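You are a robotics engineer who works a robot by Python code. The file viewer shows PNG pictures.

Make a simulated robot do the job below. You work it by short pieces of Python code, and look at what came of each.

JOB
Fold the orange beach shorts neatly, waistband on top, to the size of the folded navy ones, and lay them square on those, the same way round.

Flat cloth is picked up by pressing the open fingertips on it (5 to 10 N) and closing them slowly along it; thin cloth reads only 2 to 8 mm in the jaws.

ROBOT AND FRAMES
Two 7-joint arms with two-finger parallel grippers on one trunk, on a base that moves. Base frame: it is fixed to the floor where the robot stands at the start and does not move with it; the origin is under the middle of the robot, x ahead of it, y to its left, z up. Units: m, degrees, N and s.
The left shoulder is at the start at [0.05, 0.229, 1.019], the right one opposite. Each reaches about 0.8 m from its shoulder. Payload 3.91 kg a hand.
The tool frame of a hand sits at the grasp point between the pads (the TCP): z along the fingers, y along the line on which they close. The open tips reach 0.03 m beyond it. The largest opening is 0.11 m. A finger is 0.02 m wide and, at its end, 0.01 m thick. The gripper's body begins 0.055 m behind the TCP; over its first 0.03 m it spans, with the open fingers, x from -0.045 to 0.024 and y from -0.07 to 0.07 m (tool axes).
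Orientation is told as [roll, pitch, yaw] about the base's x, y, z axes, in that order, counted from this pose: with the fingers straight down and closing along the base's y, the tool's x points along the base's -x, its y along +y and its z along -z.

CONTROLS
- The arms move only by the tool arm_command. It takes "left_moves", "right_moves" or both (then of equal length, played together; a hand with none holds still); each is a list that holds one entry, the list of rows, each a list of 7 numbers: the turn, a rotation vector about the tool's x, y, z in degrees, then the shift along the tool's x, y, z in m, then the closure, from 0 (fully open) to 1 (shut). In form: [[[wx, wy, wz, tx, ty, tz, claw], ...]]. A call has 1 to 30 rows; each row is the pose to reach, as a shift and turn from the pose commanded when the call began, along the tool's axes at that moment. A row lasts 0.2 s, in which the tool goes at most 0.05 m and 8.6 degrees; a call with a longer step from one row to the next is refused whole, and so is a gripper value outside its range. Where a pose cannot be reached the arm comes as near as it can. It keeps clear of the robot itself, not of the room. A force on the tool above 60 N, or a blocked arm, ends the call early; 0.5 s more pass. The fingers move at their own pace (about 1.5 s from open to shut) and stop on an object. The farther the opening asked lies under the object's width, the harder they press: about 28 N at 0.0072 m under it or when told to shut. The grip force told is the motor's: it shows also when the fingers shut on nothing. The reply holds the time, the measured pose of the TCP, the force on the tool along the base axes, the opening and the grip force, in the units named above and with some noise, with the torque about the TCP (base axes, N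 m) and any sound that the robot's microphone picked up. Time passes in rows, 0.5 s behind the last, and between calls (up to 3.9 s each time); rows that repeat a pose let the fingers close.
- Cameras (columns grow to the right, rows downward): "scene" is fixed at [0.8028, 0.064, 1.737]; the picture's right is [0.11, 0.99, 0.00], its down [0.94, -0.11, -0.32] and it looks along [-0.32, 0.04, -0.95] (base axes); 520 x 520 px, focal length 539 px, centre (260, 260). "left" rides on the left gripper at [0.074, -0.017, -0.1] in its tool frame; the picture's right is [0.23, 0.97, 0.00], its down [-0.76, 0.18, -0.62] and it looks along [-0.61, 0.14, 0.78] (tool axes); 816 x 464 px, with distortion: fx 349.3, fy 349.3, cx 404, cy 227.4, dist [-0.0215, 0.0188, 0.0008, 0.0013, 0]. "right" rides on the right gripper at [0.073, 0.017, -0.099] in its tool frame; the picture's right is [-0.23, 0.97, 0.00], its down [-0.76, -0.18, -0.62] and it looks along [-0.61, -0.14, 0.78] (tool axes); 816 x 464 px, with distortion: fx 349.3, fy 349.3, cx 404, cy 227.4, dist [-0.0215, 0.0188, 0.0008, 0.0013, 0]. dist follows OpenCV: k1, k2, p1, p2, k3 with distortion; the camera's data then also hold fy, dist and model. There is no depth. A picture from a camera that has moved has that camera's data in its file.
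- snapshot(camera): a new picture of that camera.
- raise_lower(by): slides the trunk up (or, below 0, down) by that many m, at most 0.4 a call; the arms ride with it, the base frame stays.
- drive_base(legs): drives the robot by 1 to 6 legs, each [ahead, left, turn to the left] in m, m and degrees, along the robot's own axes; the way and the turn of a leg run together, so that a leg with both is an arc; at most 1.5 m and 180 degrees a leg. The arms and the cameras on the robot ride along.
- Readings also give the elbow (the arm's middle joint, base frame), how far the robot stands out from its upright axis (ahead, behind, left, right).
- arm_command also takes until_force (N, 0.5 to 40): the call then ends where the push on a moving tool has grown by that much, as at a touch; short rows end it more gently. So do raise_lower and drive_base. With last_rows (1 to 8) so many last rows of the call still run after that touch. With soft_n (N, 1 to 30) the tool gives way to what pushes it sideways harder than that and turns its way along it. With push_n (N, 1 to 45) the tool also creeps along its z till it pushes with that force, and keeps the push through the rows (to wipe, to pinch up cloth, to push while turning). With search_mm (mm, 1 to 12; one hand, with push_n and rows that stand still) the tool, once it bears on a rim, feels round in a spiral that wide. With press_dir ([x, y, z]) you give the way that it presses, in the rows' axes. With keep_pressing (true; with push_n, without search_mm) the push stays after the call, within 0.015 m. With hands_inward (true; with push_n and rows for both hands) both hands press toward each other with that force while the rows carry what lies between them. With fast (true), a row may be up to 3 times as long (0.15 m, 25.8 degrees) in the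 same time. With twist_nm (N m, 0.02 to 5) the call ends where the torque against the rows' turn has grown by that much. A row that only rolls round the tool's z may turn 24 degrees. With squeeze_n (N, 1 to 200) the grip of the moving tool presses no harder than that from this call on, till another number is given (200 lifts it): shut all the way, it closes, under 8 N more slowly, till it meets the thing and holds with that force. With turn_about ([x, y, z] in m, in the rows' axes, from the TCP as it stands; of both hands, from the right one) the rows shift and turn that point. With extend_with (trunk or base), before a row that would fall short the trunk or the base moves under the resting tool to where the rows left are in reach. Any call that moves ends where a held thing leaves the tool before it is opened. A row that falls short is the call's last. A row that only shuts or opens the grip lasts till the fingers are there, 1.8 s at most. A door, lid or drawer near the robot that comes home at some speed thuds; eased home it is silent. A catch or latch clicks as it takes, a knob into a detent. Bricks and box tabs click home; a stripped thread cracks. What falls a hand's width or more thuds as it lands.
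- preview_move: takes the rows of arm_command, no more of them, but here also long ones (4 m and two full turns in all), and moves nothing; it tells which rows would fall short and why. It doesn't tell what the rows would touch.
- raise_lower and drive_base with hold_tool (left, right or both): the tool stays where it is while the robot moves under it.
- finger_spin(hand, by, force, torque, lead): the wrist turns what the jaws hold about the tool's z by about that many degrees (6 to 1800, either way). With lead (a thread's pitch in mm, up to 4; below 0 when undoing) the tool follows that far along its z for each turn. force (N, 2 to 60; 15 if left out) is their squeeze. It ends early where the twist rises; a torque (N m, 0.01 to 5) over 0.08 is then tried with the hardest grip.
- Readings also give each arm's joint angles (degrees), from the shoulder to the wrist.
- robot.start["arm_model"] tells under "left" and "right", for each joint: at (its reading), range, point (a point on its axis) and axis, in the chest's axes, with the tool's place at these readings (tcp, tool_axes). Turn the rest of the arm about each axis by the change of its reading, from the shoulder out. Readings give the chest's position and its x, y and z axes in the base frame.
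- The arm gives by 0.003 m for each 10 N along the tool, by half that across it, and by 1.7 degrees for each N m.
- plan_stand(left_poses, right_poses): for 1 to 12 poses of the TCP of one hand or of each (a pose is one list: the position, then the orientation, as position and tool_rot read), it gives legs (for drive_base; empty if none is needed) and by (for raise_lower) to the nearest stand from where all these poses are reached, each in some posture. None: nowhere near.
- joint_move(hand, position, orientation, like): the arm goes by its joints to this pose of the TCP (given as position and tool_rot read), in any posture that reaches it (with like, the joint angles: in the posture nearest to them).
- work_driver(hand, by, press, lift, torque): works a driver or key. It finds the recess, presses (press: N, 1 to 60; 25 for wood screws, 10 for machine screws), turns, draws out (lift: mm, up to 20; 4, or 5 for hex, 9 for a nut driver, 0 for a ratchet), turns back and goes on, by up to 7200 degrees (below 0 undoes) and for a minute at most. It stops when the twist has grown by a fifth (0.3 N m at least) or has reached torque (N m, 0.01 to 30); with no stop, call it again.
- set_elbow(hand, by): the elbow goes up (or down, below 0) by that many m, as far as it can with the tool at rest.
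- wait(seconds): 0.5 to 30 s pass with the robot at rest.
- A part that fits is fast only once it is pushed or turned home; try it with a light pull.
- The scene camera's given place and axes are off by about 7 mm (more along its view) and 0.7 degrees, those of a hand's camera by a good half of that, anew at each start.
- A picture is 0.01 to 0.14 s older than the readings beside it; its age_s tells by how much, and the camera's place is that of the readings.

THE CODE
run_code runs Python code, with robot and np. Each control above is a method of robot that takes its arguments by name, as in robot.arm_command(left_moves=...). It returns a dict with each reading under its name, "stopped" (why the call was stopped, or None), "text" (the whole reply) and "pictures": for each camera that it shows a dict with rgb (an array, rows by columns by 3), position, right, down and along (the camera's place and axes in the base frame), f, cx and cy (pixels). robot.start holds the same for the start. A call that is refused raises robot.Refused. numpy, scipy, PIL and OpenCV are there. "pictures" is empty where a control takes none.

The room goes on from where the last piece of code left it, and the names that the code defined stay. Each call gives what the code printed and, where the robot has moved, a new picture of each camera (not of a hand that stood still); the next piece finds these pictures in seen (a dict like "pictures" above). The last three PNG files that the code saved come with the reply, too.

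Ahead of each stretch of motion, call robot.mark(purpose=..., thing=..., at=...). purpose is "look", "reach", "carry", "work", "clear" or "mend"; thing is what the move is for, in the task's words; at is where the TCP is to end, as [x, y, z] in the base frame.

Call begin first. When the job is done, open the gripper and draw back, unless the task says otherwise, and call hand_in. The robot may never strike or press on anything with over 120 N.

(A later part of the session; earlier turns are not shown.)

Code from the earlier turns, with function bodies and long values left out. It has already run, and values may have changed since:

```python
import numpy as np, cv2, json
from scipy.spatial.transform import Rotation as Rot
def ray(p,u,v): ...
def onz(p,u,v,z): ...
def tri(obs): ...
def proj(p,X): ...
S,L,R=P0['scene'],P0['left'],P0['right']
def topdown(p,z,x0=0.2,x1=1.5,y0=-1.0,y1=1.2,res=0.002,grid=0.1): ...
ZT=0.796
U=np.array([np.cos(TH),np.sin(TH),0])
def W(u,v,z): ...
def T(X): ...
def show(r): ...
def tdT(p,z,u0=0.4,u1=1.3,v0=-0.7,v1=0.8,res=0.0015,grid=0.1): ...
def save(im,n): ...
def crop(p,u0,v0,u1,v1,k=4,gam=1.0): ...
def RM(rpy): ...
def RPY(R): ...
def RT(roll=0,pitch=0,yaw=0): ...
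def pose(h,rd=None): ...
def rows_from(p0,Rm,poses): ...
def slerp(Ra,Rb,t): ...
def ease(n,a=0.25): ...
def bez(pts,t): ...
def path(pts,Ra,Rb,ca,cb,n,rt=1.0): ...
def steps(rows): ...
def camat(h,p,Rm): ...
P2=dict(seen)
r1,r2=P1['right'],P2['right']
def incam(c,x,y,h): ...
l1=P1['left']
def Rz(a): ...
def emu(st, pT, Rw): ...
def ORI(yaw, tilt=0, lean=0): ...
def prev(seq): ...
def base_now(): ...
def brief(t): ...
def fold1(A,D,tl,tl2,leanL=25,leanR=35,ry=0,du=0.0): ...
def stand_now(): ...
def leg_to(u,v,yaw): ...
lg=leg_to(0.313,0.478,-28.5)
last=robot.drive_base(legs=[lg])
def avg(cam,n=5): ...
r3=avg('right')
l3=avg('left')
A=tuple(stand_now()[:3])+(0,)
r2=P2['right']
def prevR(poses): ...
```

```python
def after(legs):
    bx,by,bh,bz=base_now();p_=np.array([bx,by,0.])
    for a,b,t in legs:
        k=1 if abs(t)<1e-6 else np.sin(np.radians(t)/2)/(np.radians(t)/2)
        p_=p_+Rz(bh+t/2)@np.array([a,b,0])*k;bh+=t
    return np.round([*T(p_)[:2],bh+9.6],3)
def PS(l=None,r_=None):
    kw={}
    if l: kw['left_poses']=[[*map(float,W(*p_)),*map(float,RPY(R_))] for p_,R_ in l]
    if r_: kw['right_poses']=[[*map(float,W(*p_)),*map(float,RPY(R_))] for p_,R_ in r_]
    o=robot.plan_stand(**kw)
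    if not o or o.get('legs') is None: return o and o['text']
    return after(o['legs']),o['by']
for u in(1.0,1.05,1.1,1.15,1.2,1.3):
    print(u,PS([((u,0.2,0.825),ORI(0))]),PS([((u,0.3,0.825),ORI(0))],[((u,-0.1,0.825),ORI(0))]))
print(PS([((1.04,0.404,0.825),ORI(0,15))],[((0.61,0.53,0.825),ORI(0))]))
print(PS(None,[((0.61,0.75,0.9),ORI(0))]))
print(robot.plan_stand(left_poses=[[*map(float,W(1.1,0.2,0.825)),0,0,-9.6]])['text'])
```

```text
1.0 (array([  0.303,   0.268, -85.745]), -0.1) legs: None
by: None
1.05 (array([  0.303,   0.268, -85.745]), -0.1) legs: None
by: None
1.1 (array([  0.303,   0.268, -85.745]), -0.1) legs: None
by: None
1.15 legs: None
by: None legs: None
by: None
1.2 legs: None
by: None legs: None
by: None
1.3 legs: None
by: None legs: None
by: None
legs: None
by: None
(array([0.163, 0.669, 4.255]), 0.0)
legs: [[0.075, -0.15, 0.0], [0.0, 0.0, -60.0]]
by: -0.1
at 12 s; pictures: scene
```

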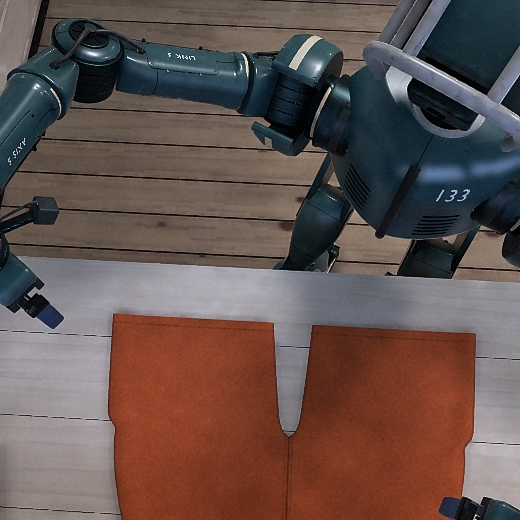

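```python
for vc in(0.1,-0.15,0.35):
  for u in(0.88,0.90,0.92,0.94,0.96):
    print(vc,u,PS([((u,vc+0.22,0.825),ORI(40))],[((u,vc-0.22,0.825),ORI(-40))]))
for u in(1.08,1.1,1.12,1.14): print(u,PS([((u,-0.2,0.825),ORI(40))]))
```

```text
0.1 0.88 (array([  0.305,   0.1  , -10.745]), 0.0)
0.1 0.9 (array([0.305, 0.1  , 4.255]), 0.0)
0.1 0.92 legs: None
by: None
0.1 0.94 legs: None
by: None
0.1 0.96 legs: None
by: None
-0.15 0.88 (array([  0.308,  -0.067, -10.745]), 0.0)
-0.15 0.9 (array([ 0.308, -0.067,  4.255]), 0.0)
-0.15 0.92 legs: None
by: None
-0.15 0.94 legs: None
by: None
-0.15 0.96 legs: None
by: None
0.35 0.88 (array([0.335, 0.336, 4.255]), 0.0)
0.35 0.9 (array([0.335, 0.336, 4.255]), 0.0)
0.35 0.92 (array([0.335, 0.336, 4.255]), 0.0)
0.35 0.94 (array([0.335, 0.336, 4.255]), 0.0)
0.35 0.96 legs: None
by: None
1.08 (array([  0.308,  -0.067, -85.745]), -0.1)
1.1 (array([  0.308,  -0.067, -85.745]), -0.1)
1.12 legs: None
by: None
1.14 legs: None
by: None
at 12 s; pictures: scene
```

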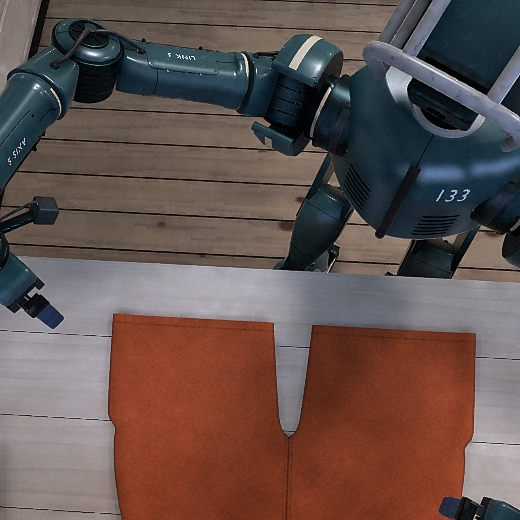

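```python
def ORB(yaw,tilt=0,lean=0):
    # tilt about the closing axis (fingers toward heading yaw), then lean to the right about U
    return Rot.from_rotvec(np.radians(lean)*U).as_matrix()@RT(0,-tilt,yaw)
def prevB(lposes,rposes):
    return brief(robot.preview_move(left_moves=[rows_from(*pose('left'),[(W(*p_),R_,0.6) for p_,R_ in lposes])],right_moves=[rows_from(*pose('right'),[(W(*p_),R_,0.6) for p_,R_ in rposes])])['text'])
for ry,tl in((0,0),(15,8),(20,12),(25,12),(30,12),(30,18),(45,12)):
  for vv in (0.515,0.53):
    lp=[((0.95,0.45,1.0),ORB(0,10)),((1.03,0.404,0.92),ORB(0,18)),((1.035,0.404,0.88),ORB(0,18)),((1.035,0.404,0.85),ORB(0,18)),((1.035,0.404,0.825),ORB(0,18))]
    rp=[((0.63,0.2,1.02),ORB(0)),((0.615,0.42,0.95),ORB(ry,tl)),((0.61,vv-0.02,0.89),ORB(ry,tl)),((0.61,vv,0.85),ORB(ry,tl)),((0.61,vv,0.825),ORB(ry,tl))]
    print(ry,tl,vv,prevB(lp,rp)[:230])
```

```text
0 0 0.515 right hand would fall short: row 4, 5 (row 4: joint 2 at its end ; short by 0.004 m and 0.0 degrees; the last pose is in reach with the trunk moved by 0.05 m)
0 0 0.53 right hand would fall short: row 4, 5 (row 4: joint 2 at its end ; short by 0.034 m and 0.0 degrees; no clear posture reaches the last pose from here; it does with the base 0.0 m ahead and 0.1 to the left; it does with the tool tu
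15 8 0.515 every row is in reach
15 8 0.53 right hand would fall short: row 4, 5 (row 4: joint 2 at its end ; short by 0.014 m and 0.0 degrees; the last pose is in reach with the trunk moved by 0.1 m)
20 12 0.515 every row is in reach
20 12 0.53 every row is in reach
25 12 0.515 every row is in reach
25 12 0.53 every row is in reach
30 12 0.515 every row is in reach
30 12 0.53 every row is in reach
30 18 0.515 every row is in reach
30 18 0.53 every row is in reach
45 12 0.515 every row is in reach
45 12 0.53 every row is in reach
at 12 s; pictures: scene
```

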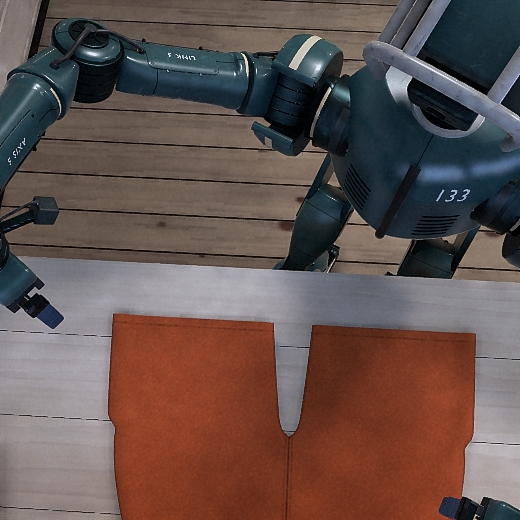

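```python
def cl(w): return 1-w/0.11
CMD={h:pose(h) for h in('left','right')}
def move(l=None,r_=None,check=True,dry=False,**kw):
    global last
    a={}
    if l: a['left_moves']=[rows_from(*CMD['left'],l)]
    if r_: a['right_moves']=[rows_from(*CMD['right'],r_)]
    if check or dry:
        t=robot.preview_move(**a)['text'];print([steps(v[0]) for v in a.values()],brief(t))
        if dry or 'every row is in reach' not in t: return None
    last=robot.arm_command(**a,**kw)
    for h,q in(('left',l),('right',r_)):
        if q: CMD[h]=pose(h) if (last['stopped'] or 'until_force' in kw or 'push_n' in kw) else (np.array(q[-1][0]),q[-1][1])
    rep();return last
def rep():
    print('t',last['time_s'],'stopped',last['stopped'])
    for h in('left','right'):
        e=np.array(last[h+'_tool_rot'])+[0,0,9.6]
        print(h,T(last[h+'_position']),e,'F',T(last[h+'_wrist_force']),'Tq',T(last[h+'_ft_torque']),'w',last[h+'_gripper_width'],'g',last[h+'_grasp_force'],last[h+'_joint angles'])
    known=('time_s','left_','right_','trunk','robot x','stands','chest')
    for ln in last['text'].split('\n'):
        if not ln.startswith(known): print('  ',ln)
gl=W(1.025,0.400,0.885);gr=W(0.61,0.510,0.885)
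RL=ORB(0,18);RR=ORB(20,12)
pl,Rl=CMD['left'];pr,Rr=CMD['right']
n=18
lp=path([pl,W(1.0,0.41,0.98),gl],Rl,RL,0,cl(0.05),n)
rp=path([pr,W(0.66,0.2,1.05),W(0.62,0.48,0.97),gr],Rr,RR,0,cl(0.05),n)
robot.mark(purpose='reach',thing='orange beach shorts',at=list(gr))
move(lp,rp);
```

```text
[(np.float64(0.0174), np.float64(2.1)), (np.float64(0.0462), np.float64(3.85))] every row is in reach
t 16.2 stopped None
left [1.0251 0.3998 0.8854] [  0. -18.   0.] F [ 0.1153 -0.0819 -0.2   ] Tq [ 0.0197  0.0033 -0.01  ] w 0.0503 g 0.0 [108.6, 23.7, -125.0, 50.7, -72.8, 68.8, -131.4]
right [0.61   0.5106 0.8853] [  0.  -11.8  20.2] F [-0.2958 -0.05    0.3   ] Tq [-0.0032 -0.0411  0.    ] w 0.0496 g 0.1 [121.3, -20.4, -97.9, 95.5, -72.6, 65.0, -112.9]
   left joints allow a turn about the tool's z of: [40.0, -300.0]
   right joints allow a turn about the tool's z of: [10.0, -60.0]
   stops so far: 1
at 16 s; pictures: scene, right, left
```

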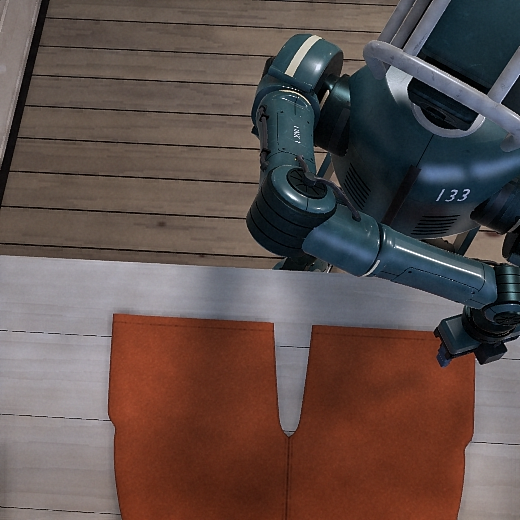

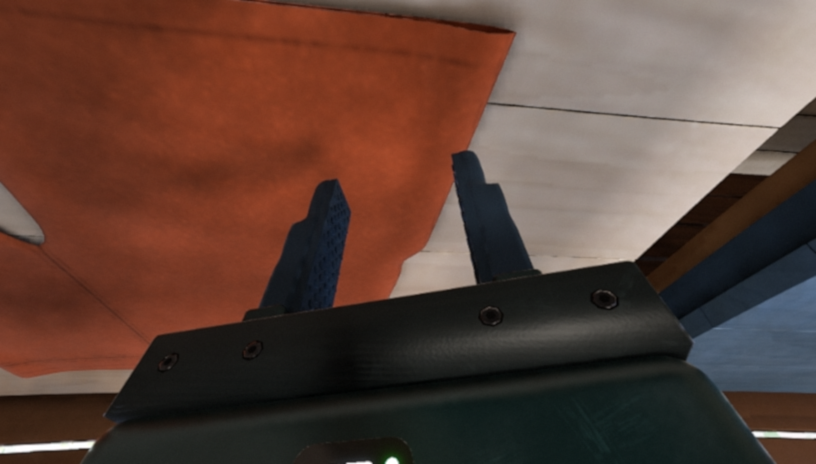

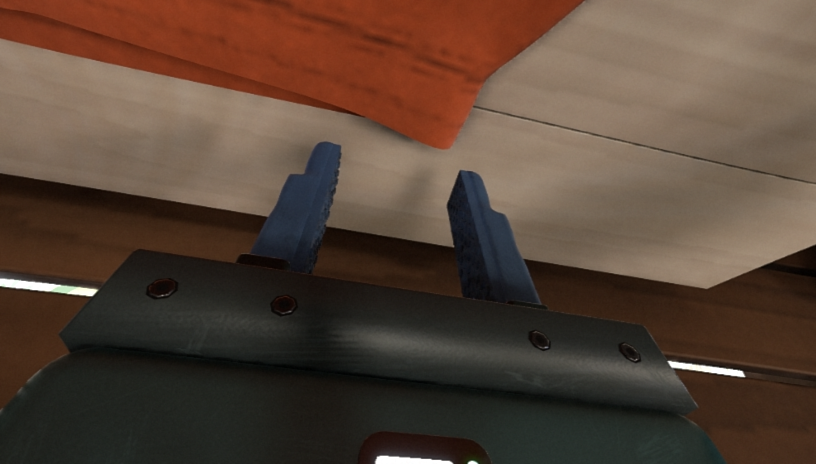

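```python
r4=avg('right',3);l4=avg('left',3)
def tips(h,w=None,ps=None):
    p_,R_=ps or pose(h);w=last[h+'_gripper_width'] if w is None else w
    return [[p_+R_@np.array([x,s_*y,0.03]) for x,y in((0.01,w/2),(0.01,w/2+0.01),(-0.01,w/2+0.01),(-0.01,w/2))] for s_ in(1,-1)]
def over(c,polys,k=2,col=(0,255,0),im=None):
    if im is None: im=cv2.resize(c['rgb'],None,fx=k,fy=k,interpolation=cv2.INTER_CUBIC)
    for q in polys: cv2.polylines(im,[np.round((proj(c,q)+0.5)*k-0.5).astype('i4')],True,col,1)
    return im
for h,c,nm in(('right',r4,'a.png'),('left',l4,'b.png')):
    tp_=tips(h);im=over(c,tp_)
    im=over(c,[[np.r_[x[:2],0.80] for x in q] for q in tp_],col=(0,255,255),im=im);save(im,nm)
print('hem corner',[T(onz(r4,515,33,z)) for z in(0.796,0.80,0.805)])
print(tri([(r4,515,33),(S,475.3,333.5)]),T(tri([(r4,515,33),(S,475.3,333.5)])[0]))
print('edge',[T(onz(r4,a,b,0.80)) for a,b in((488,103),(470,145),(424,250))])
for o in([(l4,449,149),(l3,402.6,227.2)],[(l4,449,149),(l1,399,284.5)],[(l4,482,82),(l3,398.4,199.6)],[(l4,482,82),(l1,406,261.5)],[(l4,707,288),(l3,637,248)]):
    X,e=tri(o);print(T(X),e)
print('plank',T(onz(l4,480,108,ZT)),T(onz(l4,810,182,ZT)),T(onz(l3,410,206,ZT)),T(onz(l3,650,162,ZT)),T(onz(l1,410,270,ZT)))
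print('plank r',T(onz(r4,495,104,ZT)),T(onz(r4,770,127,ZT)),T(onz(S,490,357,ZT)),T(onz(r1,300,130,ZT)))
```

```text
hem corner [array([0.5755, 0.5619, 0.796 ]), array([0.5741, 0.5603, 0.8   ]), array([0.5725, 0.5583, 0.805 ])]
(array([0.6652, 0.4629, 0.787 ]), [0.0018, 0.0018]) [0.5787 0.5674 0.787 ]
edge [array([0.6096, 0.5589, 0.8   ]), array([0.6372, 0.5567, 0.8   ]), array([0.7425, 0.5475, 0.8   ])]
[1.0504 0.4273 0.8119] [0.0013, 0.0013]
[1.0528 0.4284 0.812 ] [0.0011, 0.0011]
[1.0128 0.4307 0.8043] [0.0007, 0.0007]
[1.0133 0.4305 0.8048] [0.0002, 0.0002]
[1.1699 0.7342 0.7933] [0.001, 0.001]
plank [1.0333 0.4386 0.796 ] [1.0304 0.6515 0.796 ] [1.03   0.4412 0.796 ] [1.0277 0.7209 0.796 ] [1.0372 0.442  0.796 ]
plank r [0.612  0.5645 0.796 ] [0.6099 0.7366 0.796 ] [0.6205 0.5883 0.796 ] [ 0.6167 -0.1311  0.796 ]
at 16 s; pictures: a.png, b.png
```

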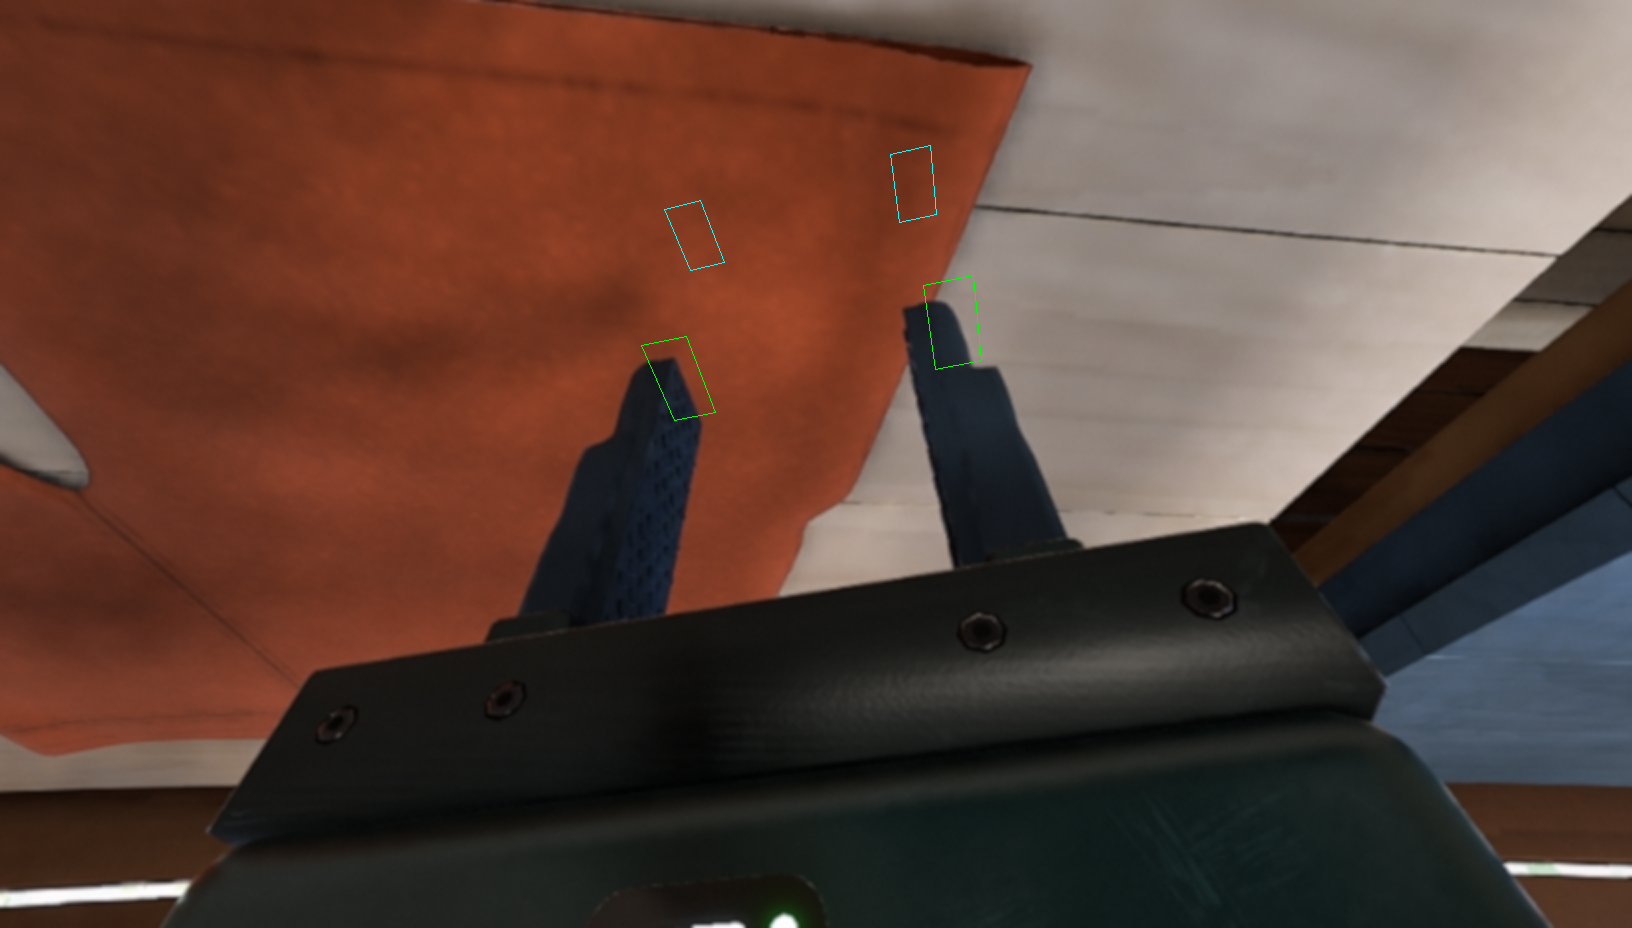

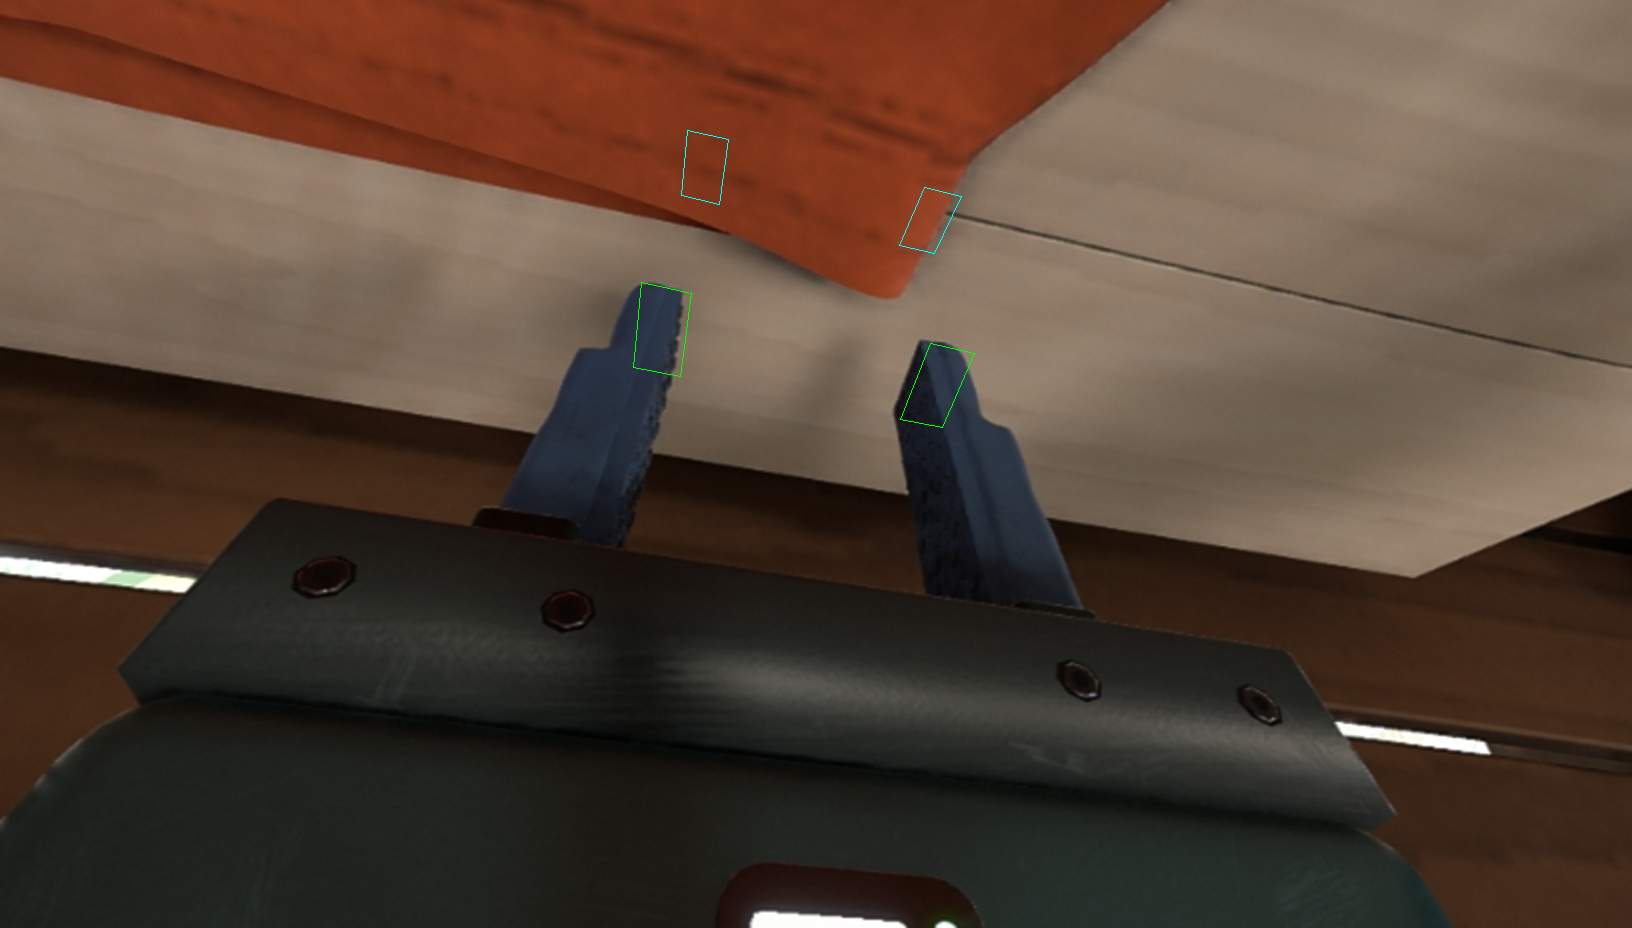

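```python
gl=W(1.022,0.396,0.822);gr=W(0.607,0.522,0.822)
pl,Rl=CMD['left'];pr,Rr=CMD['right']
n=8;c=cl(0.05)
lp=path([pl,W(1.022,0.396,0.87),gl],Rl,RL,c,c,n)
rp=path([pr,W(0.607,0.522,0.875),W(0.607,0.522,0.86),gr],Rr,RR,c,c,n)
robot.mark(purpose='reach',thing='orange beach shorts',at=list(gr))
move(lp,rp,until_force=3);
```

```text
[(np.float64(0.0097), np.float64(0.0)), (np.float64(0.0101), np.float64(0.0))] every row is in reach
t 19.8 stopped stopped in row 7 (left hand): the force on the tool changed by as much as was asked; the commanded pose now lies on the row's line, as far along as the tool got
left [1.0226 0.3961 0.8386] [ -0.1 -18.    0. ] F [0.0819 0.1153 1.5   ] Tq [ 0.0017 -0.0099 -0.01  ] w 0.0503 g 0.0 [104.6, 23.8, -125.5, 52.1, -74.9, 64.3, -128.9]
right [0.6062 0.5216 0.8375] [  0.3 -12.1  20. ] F [0.0986 0.0167 0.    ] Tq [-0.0115  0.0082 -0.01  ] w 0.0496 g 0.1 [94.5, -21.8, -91.4, 95.3, -97.6, 82.5, -107.7]
   left joints allow a turn about the tool's z of: [40.0, -300.0]
   right joints allow a turn about the tool's z of: [280.0, -60.0]
   stops so far: 1
   stopped in row 7 (left hand): the force on the tool changed by as much as was asked; the commanded pose now lies on the row's line, as far along as the tool got
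at 20 s; pictures: scene, right, left
```

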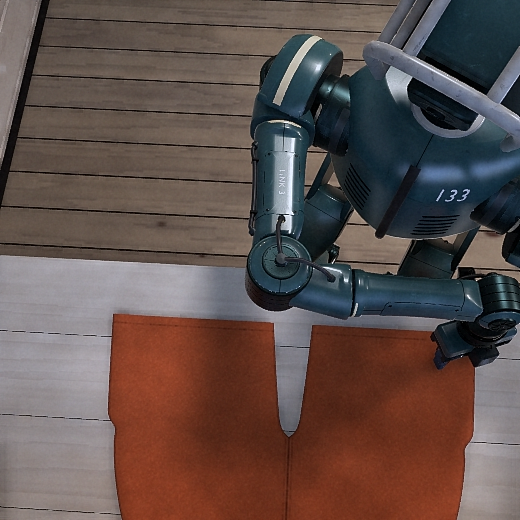

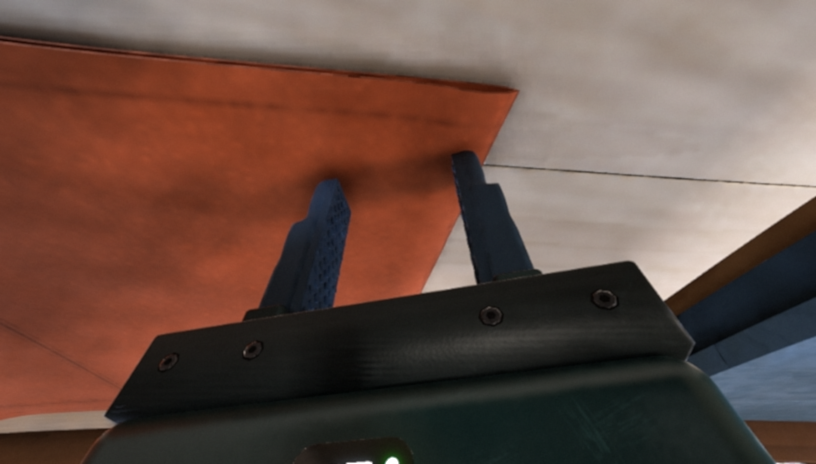

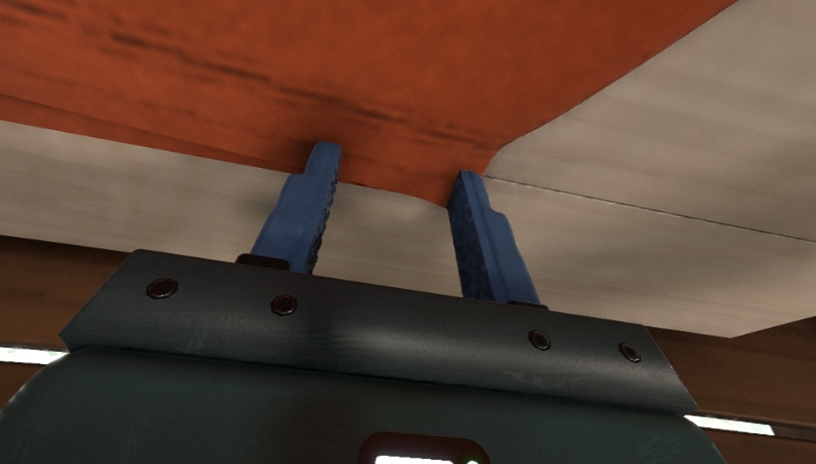

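```python
robot.mark(purpose='reach',thing='orange beach shorts',at=list(W(0.607,0.522,0.83)))
z=[[0,0,0,0,0,0,cl(0.05)]]*6
last=robot.arm_command(left_moves=[z],right_moves=[z],push_n=7,keep_pressing=True);rep()
CMD={h:pose(h) for h in('left','right')}
```

```text
t 21.2 stopped None
left [1.0228 0.3959 0.8378] [ -0.2 -18.1   0. ] F [-1.1209  1.2303  6.5   ] Tq [-0.0132  0.0181 -0.03  ] w 0.0501 g 0.1 [104.3, 23.7, -125.4, 51.8, -74.9, 64.2, -129.1]
right [0.6075 0.5227 0.8333] [  0.2 -12.   20.1] F [-1.8371 -1.7306  7.    ] Tq [0.0707 0.0018 0.02  ] w 0.0496 g 0.0 [94.1, -22.1, -92.1, 94.7, -97.8, 82.1, -108.1]
   left joints allow a turn about the tool's z of: [40.0, -300.0]
   right joints allow a turn about the tool's z of: [280.0, -60.0]
   stops so far: 1
at 21 s; pictures: scene, right
```

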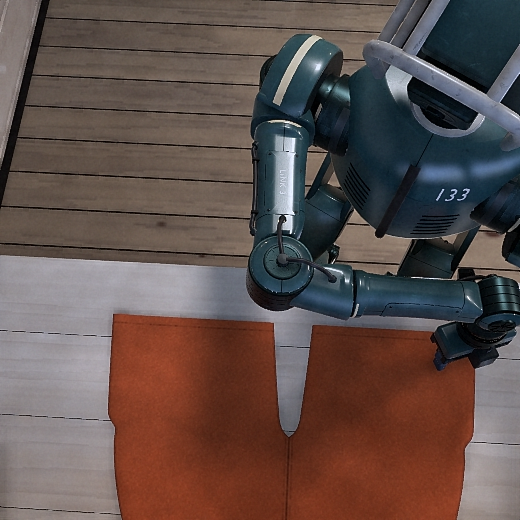

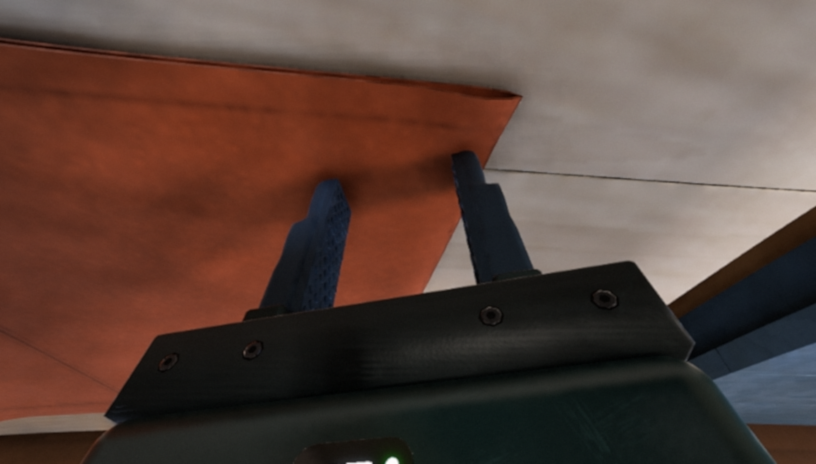

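```python
ws=[0.045,0.04,0.035,0.03,0.025,0.02,0.015,0.010,0.0,0.0]
rows=[[0,0,0,0,-(0.05-max(w,0.008))/2,0,cl(w)] for w in ws]
robot.mark(purpose='work',thing='orange beach shorts',at=list(W(0.614,0.502,0.833)))
last=robot.arm_command(left_moves=[rows],right_moves=[rows],push_n=7);rep()
CMD={h:pose(h) for h in('left','right')}
```

```text
t 23.7 stopped None
left [1.0223 0.3756 0.8384] [  0.  -18.2   0. ] F [-2.4056  2.2301  6.6   ] Tq [ 0.0672  0.0824 -0.02  ] w 0.0053 g 28.3 [103.0, 20.1, -124.6, 47.7, -74.5, 65.2, -129.2]
right [0.615  0.5042 0.8333] [  0.  -12.2  19.9] F [0.6054 1.218  9.    ] Tq [-0.0164 -0.0231  0.    ] w 0.0042 g 27.8 [94.2, -18.9, -92.4, 96.5, -97.9, 81.7, -109.2]
   left joints allow a turn about the tool's z of: [40.0, -300.0]
   right joints allow a turn about the tool's z of: [290.0, -60.0]
   stops so far: 1
at 24 s; pictures: scene, right, left
```

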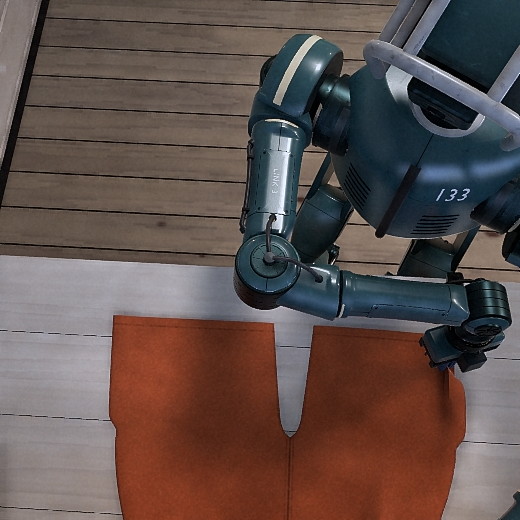

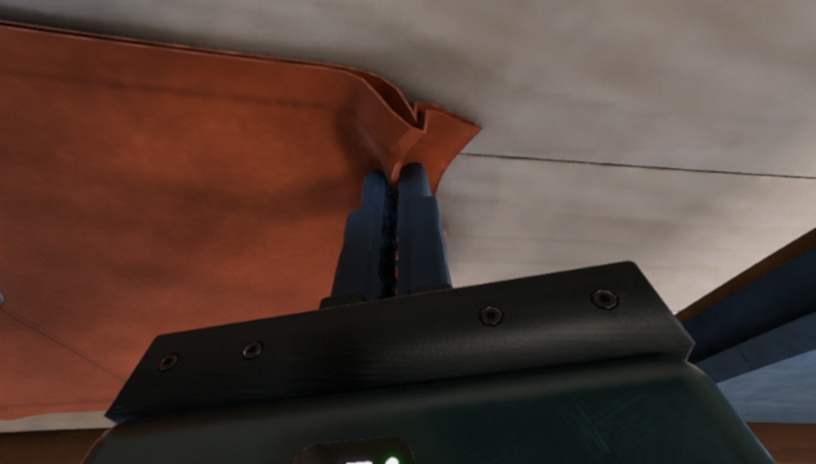

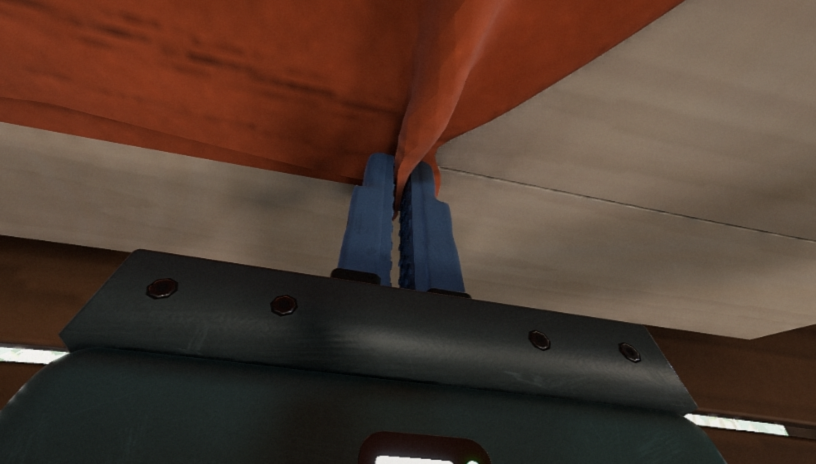

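```python
GL0=T(CMD['left'][0]);GR0=T(CMD['right'][0]);print(GL0,GR0)
VS_L,VS_R=0.234,0.243
def arc(G,vs,phi,k):
    rad=G[1]-vs;return np.array([G[0],vs+rad*np.cos(np.radians(phi))*k,G[2]+rad*np.sin(np.radians(phi))*k])
DU=0.02
def lift_rows(n=10):
    lp=[];rp=[]
    for e in ease(n):
        a=arc(GL0,VS_L,48*e,1-0.04*e)+[-DU/2*e,0,0];b=arc(GR0,VS_R,58*e,1-0.03*e)+[-DU/2*e+0.006*e,0,0]
        lp.append((W(*a),ORB(-7*e,18+12*e,4*e),1));rp.append((W(*b),ORB(20-28*e,12-12*e,18*e),1))
    return lp,rp
lp,rp=lift_rows();move(lp,rp,dry=True)
a,b=T(lp[-1][0]),T(rp[-1][0]);print(a,b,np.linalg.norm(a-b),np.linalg.norm(GL0-GR0))
# rigid move that mirrors both grip points
a2=np.array([a[0]+DU,2*VS_L-a[1]]);b2=np.array([b[0]+DU,2*VS_R-b[1]])
ang=np.degrees(np.arctan2(*(a2-b2)[::-1])-np.arctan2(*(a-b)[1::-1]));Q=Rz(ang)[:2,:2]
tr=(a2+b2)/2-Q@((a+b)[:2]/2);A=stand_now();B=(*(Q@A[:2]+tr),A[2]+ang,0);print(ang,B)
A=(*A[:3],0)
for tl,ln in((30,20),(35,20),(35,28),(38,30)):
    seq=[(A,(T(x[0]),x[1]),(T(y[0]),y[1])) for x,y in zip(lp[1::2],rp[1::2])]
    seq.append((B,((1.022,0.10,0.88),ORB(0,tl,ln)),((0.615,0.02,0.95),ORB(-15,0,30))))
    seq.append((B,((1.022,0.08,0.845),ORB(0,tl,ln)),((0.615,-0.03,0.84),ORB(-20,0,40))))
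    print(tl,ln,brief(prev(seq)))
```

```text
[1.0223 0.3756 0.8384] [0.615  0.5042 0.8333]
[(np.float64(0.0144), np.float64(1.75)), (np.float64(0.032), np.float64(4.34))] every row is in reach
[1.0123 0.325  0.9395] [0.611  0.3773 1.0482] 0.4189953139652787 0.42709496602043917
12.309440740119358 (np.float64(0.31312615075333966), np.float64(0.09995859888684966), np.float64(-13.435084988303378), 0)
30 20 every row is in reach
35 20 every row is in reach
35 28 every row is in reach
38 30 every row is in reach
at 24 s; pictures: scene
```

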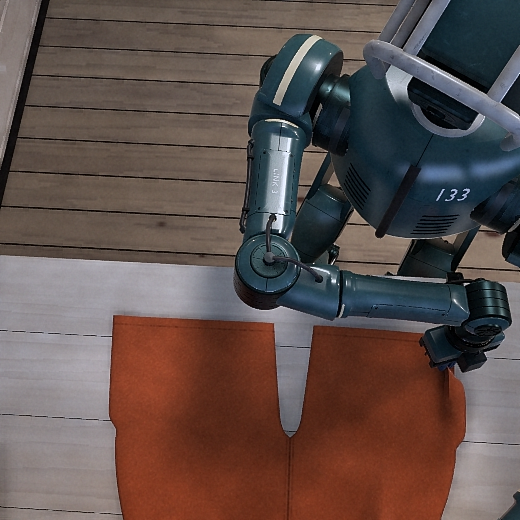

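```python
robot.mark(purpose='work',thing='orange beach shorts',at=list(rp[-1][0]))
move(lp,rp,check=False);
```

```text
t 26.2 stopped None
left [1.0121 0.324  0.9356] [  4.3 -28.9  -9.1] F [-4.6204  0.3341  0.3   ] Tq [0.0375 0.1382 0.05  ] w 0.0053 g 28.1 [112.7, 15.3, -124.2, 52.3, -80.9, 67.1, -127.5]
right [0.6128 0.3753 1.0449] [17.7  2.2 -7.6] F [ 4.4399 -0.4661 -2.1   ] Tq [-0.0963 -0.2698 -0.03  ] w 0.004 g 28.0 [101.8, 5.4, -63.1, 97.0, -68.3, 98.4, -98.0]
   left joints allow a turn about the tool's z of: [40.0, -300.0]
   right joints allow a turn about the tool's z of: [330.0, -70.0]
   stops so far: 1
at 26 s; pictures: scene, right, left
```

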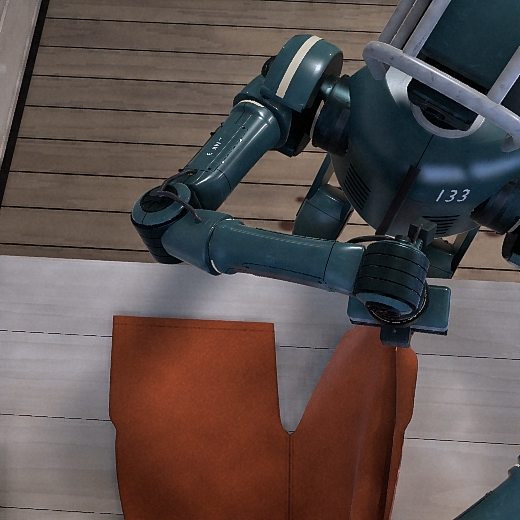

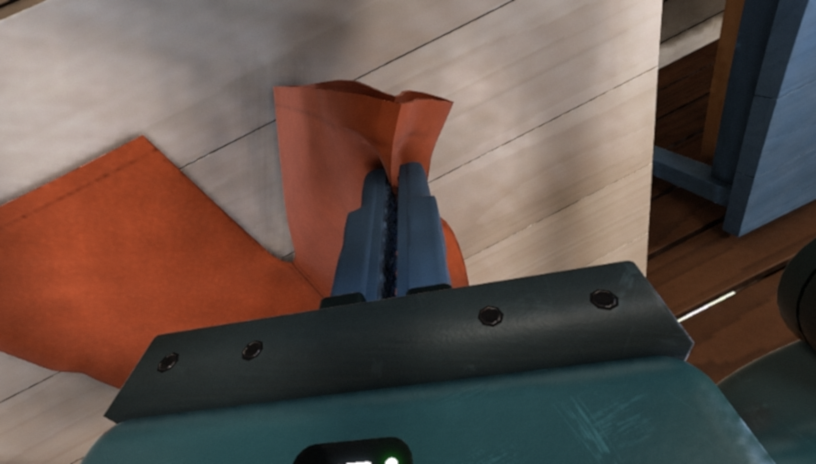

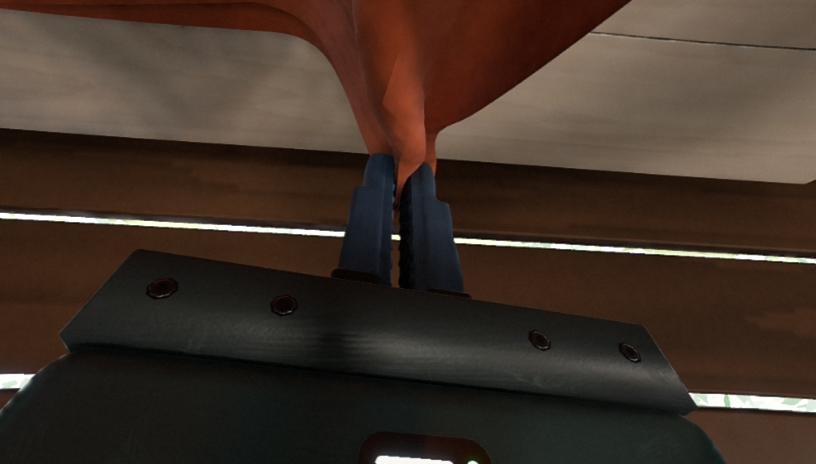

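```python
def tip(h): p_,R_=pose(h);return T(p_+0.03*R_[:,2])
a,b=tip('left'),tip('right');print(a,b,np.linalg.norm(a-b))
a2=np.array([1.034,2*VS_L-a[1]]);b2=np.array([0.628,2*VS_R-b[1]+0.004])
ang=np.degrees(np.arctan2(*(a2-b2)[::-1])-np.arctan2(*(a-b)[1::-1]));Q=Rz(ang)[:2,:2]
tr=(a2+b2)/2-Q@((a+b)[:2]/2);A=stand_now();B=(*(Q@A[:2]+tr),A[2]+ang);print(ang,B,Q@a[:2]+tr,Q@b[:2]+tr)
lg=leg_to(*B);print(lg)
robot.mark(purpose='work',thing='orange beach shorts',at=list(W(*b2,1.045)))
last=robot.drive_base(legs=[lg]);rep();print(stand_now(),tip('left'),tip('right'))
CMD={h:pose(h) for h in('left','right')}
```

```text
[1.0268 0.324  0.9094] [0.6129 0.3844 1.0163] 0.43169486547462504
13.726516982921622 (np.float64(0.30716035185819446), np.float64(0.08108449946105922), np.float64(-12.013334992723658)) [1.0392 0.1445] [0.6228 0.1051]
[0.12134238088475992, -0.3345355286933395, 13.726516982921623]
t 29.9 stopped None
left [1.0251 0.1342 0.9358] [  4.3 -28.9   3.8] F [-4.6509 -0.6852  0.5   ] Tq [0.0046 0.1529 0.    ] w 0.0053 g 28.0 [112.6, 15.3, -124.2, 52.2, -80.9, 67.1, -127.7]
right [0.6241 0.0933 1.0457] [17.7  2.3  5.4] F [ 4.2898  0.4213 -1.9   ] Tq [ 0.017  -0.2203 -0.06  ] w 0.004 g 28.4 [101.9, 5.3, -63.1, 96.9, -68.2, 98.4, -98.0]
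   stops so far: 1
[  0.3063   0.0819 -12.6483   1.0189] [1.0393 0.1374 0.9096] [0.6221 0.1023 1.0171]
at 30 s; pictures: scene, right, left
```

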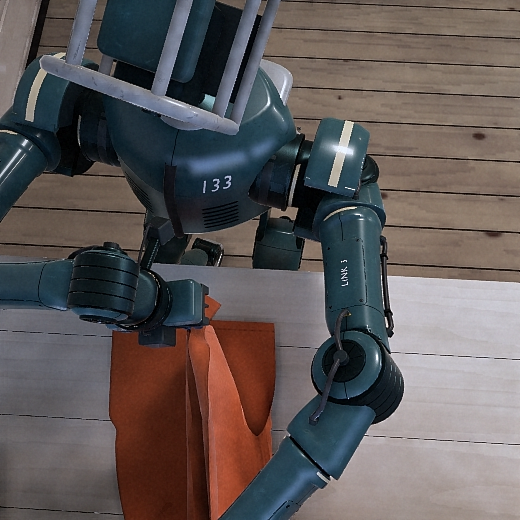

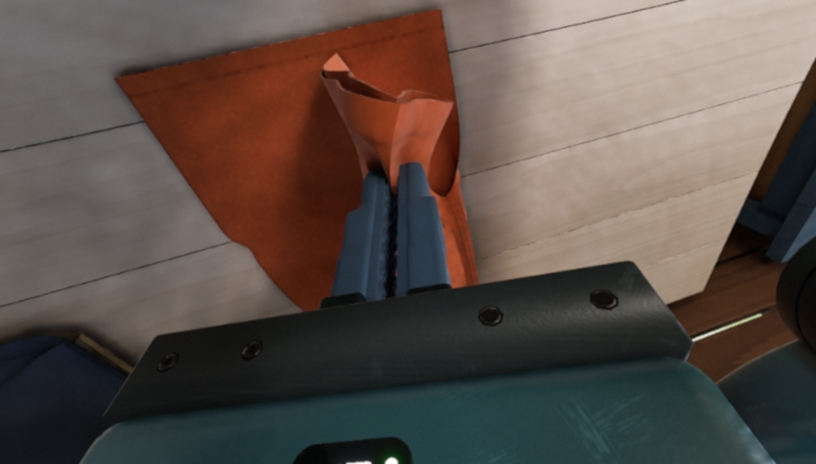

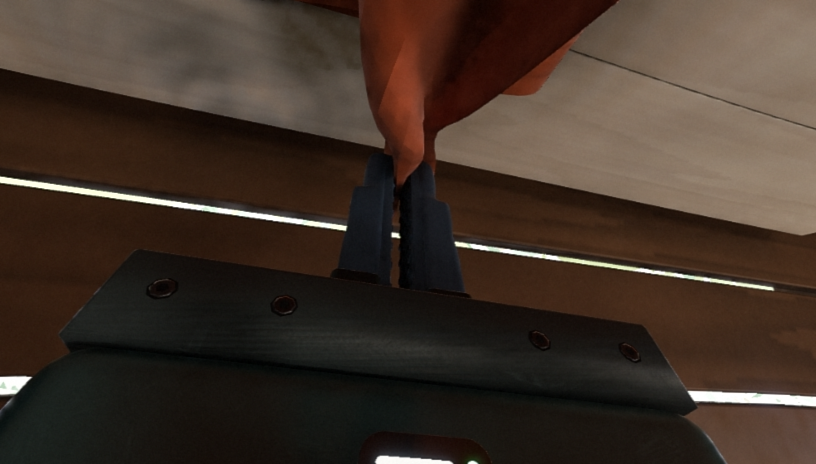

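```python
P5={k:avg(k,3) for k in('scene','right','left')}
save(crop(P5['scene'],90,270,320,520,4,0.8),'a.png');save(crop(P5['right'],280,0,520,320,3,0.8),'b.png')
print(T(onz(P5['scene'],112,332,ZT)),T(onz(P5['scene'],273.5,323,ZT)),T(onz(P5['right'],115,77,0.798)),T(onz(P5['right'],441,10,0.798)))
print(T(onz(P5['right'],335,54,0.80)),T(onz(P5['right'],323,72,0.83)))
```

```text
[ 0.6126 -0.0735  0.796 ] [0.581  0.2101 0.796 ] [ 0.5808 -0.0688  0.798 ] [0.5799 0.2106 0.798 ]
[0.5971 0.1059 0.8   ] [0.6049 0.0897 0.83  ]
at 31 s; pictures: a.png, b.png
```

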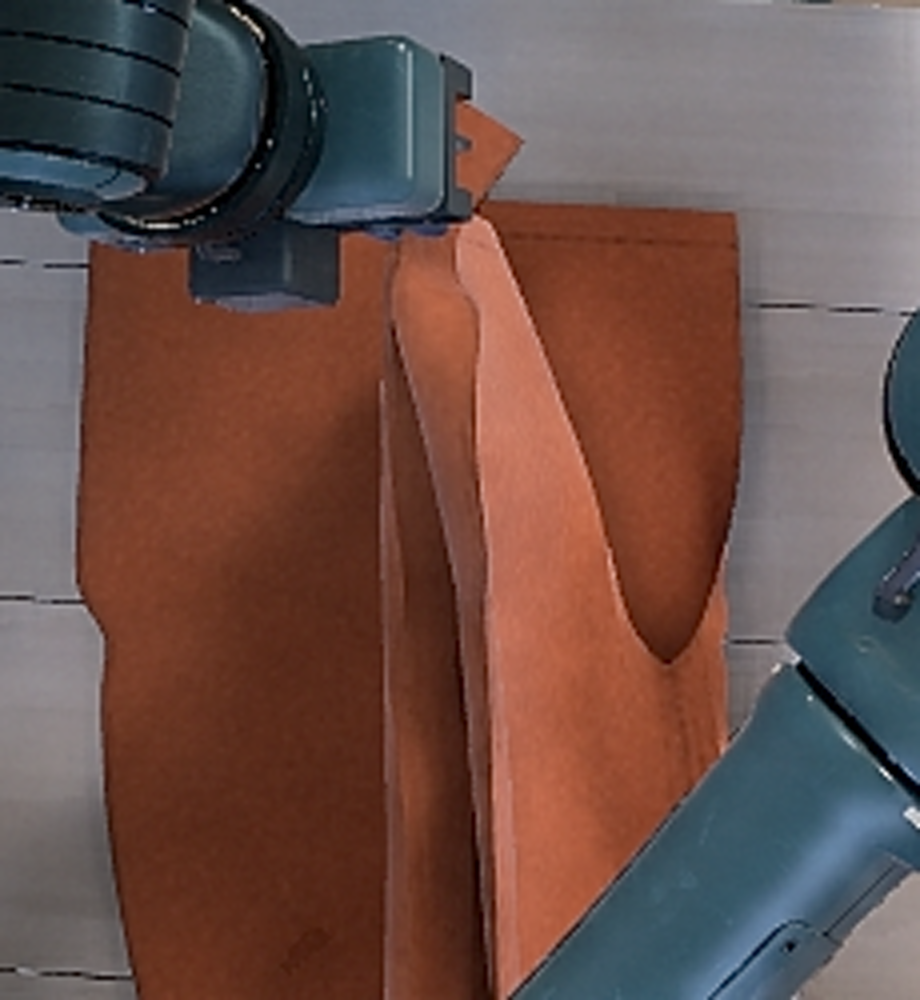

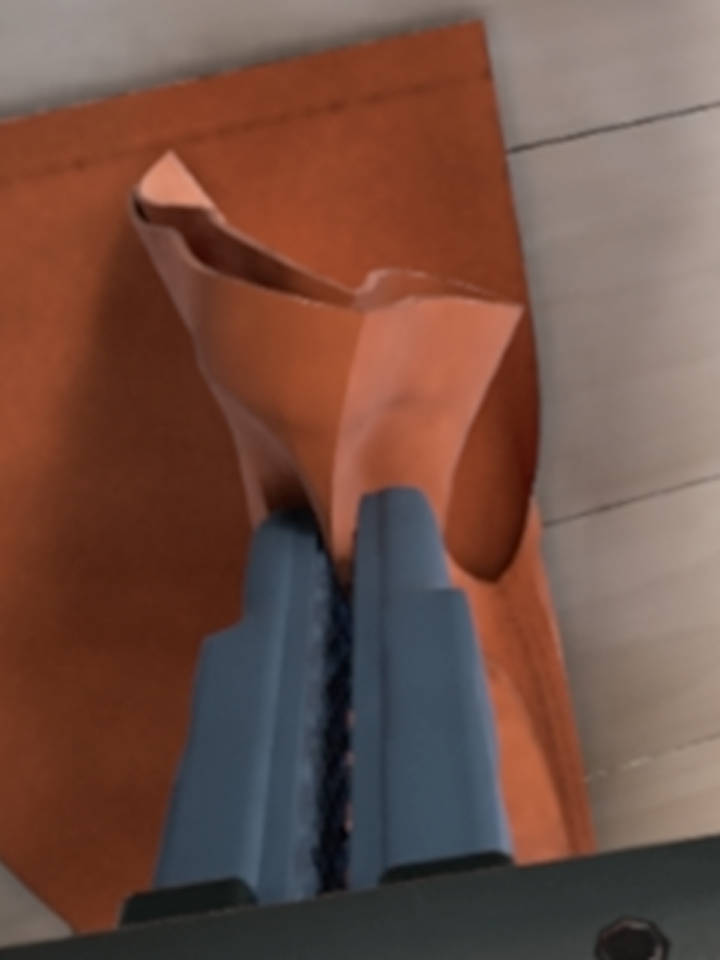

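```python
S5,R5=P5['scene'],P5['right']
for nm,o in dict(crotch=[(S5,256.7,435.5),(R5,444,193.5)],outer=[(S5,220.3,305),(R5,453.5,101.5)],inner=[(S5,210,323),(R5,336.3,50.3)]).items():
    X,e=tri(o);print(nm,T(X),e)
for z in(0.80,0.81,0.82,0.83,0.85):
    X=onz(R5,336.3,50.3,z);print(z,T(X),proj(S5,X),np.linalg.norm(T(X)-tip('right')))
print(T(last['left_elbow']),T(last['right_elbow']))
def tcp(tp_,R_): return W(*tp_)-0.03*R_[:,2]
for vb,ln in((0.22,18),(0.22,35),(0.2,35),(0.22,45)):
    lp=[(tcp((1.028,0.17,0.915),ORB(0,29,4)),ORB(0,29,4),1)];rp=[(tcp((0.622,vb,1.03),ORB(0,0,ln)),ORB(0,0,ln),1)]
    print(vb,ln);move(lp,rp,dry=True)
```

```text
crotch [0.7707 0.1931 0.8   ] [0.0024, 0.0024]
outer [0.6026 0.132  1.0007] [0.0006, 0.0006]
inner [0.5926 0.1029 0.8285] [0.0022, 0.0022]
0.8 [0.5945 0.1078 0.8   ] [[215.1739 326.9468]] 0.21896420955268564
0.81 [0.5934 0.1067 0.81  ] [[214.1662 325.1462]] 0.20917220480039367
0.82 [0.5923 0.1057 0.82  ] [[213.1388 323.3105]] 0.19941238556323024
0.83 [0.5912 0.1046 0.83  ] [[212.091  321.4384]] 0.18968971988464214
0.85 [0.589  0.1025 0.85  ] [[209.9321 317.581 ]] 0.1703812684379082
[0.6974 0.2964 1.125 ] [ 0.5975 -0.2295  1.0919]
0.22 18
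[(np.float64(0.0363), np.float64(5.89)), (np.float64(0.1182), np.float64(5.88))] every row is in reach
0.22 35
[(np.float64(0.0363), np.float64(5.89)), (np.float64(0.1099), np.float64(18.36))] every row is in reach
0.2 35
[(np.float64(0.0363), np.float64(5.89)), (np.float64(0.09), np.float64(18.36))] every row is in reach
0.22 45
[(np.float64(0.0363), np.float64(5.89)), (np.float64(0.1057), np.float64(28.02))] every row is in reach
at 31 s; pictures: scene
```

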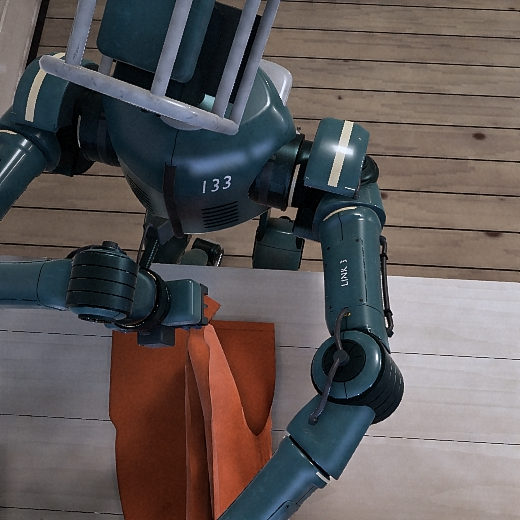

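```python
def tpath(h,pts,Rb,n,ca=1,cb=1,rt=1.0):
    p_,R_=CMD[h];t0=p_+0.03*R_[:,2]
    return [(x-0.03*Rr_[:,2],Rr_,c_) for x,Rr_,c_ in path([t0]+[W(*q) for q in pts],R_,Rb,ca,cb,n,rt)]
n=7
lp=tpath('left',[(1.028,0.185,0.918)],ORB(0,29,6),n)
rp=tpath('right',[(0.626,0.15,1.045),(0.622,0.225,1.032)],ORB(0,0,24),n)
print([round(float(np.linalg.norm((a[0]+0.03*a[1][:,2])-(b[0]+0.03*b[1][:,2]))),3) for a,b in zip(lp,rp)])
robot.mark(purpose='work',thing='orange beach shorts',at=list(rp[-1][0]))
move(lp,rp);print(tip('left'),tip('right'))
```

```text
[0.432, 0.43, 0.428, 0.427, 0.425, 0.424, 0.424]
[(np.float64(0.0087), np.float64(1.1)), (np.float64(0.0215), np.float64(1.51))] every row is in reach
t 32.8 stopped None
left [1.013  0.182  0.9444] [  6.6 -28.6  -2.8] F [-0.854  -0.3473 -0.7   ] Tq [0.0296 0.005  0.03  ] w 0.0053 g 28.1 [116.9, 24.9, -124.9, 63.3, -83.0, 65.7, -132.7]
right [0.6219 0.2128 1.0599] [23.9 -0.2  0.1] F [ 0.4763  0.182  -0.3   ] Tq [-0.0968 -0.0874 -0.03  ] w 0.004 g 27.6 [106.8, -11.2, -64.8, 84.3, -74.5, 88.6, -90.5]
   left joints allow a turn about the tool's z of: [40.0, -310.0]
   right joints allow a turn about the tool's z of: [300.0, -80.0]
   stops so far: 1
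[1.0275 0.1847 0.9182] [0.622  0.225  1.0325]
at 33 s; pictures: scene, right, left
```

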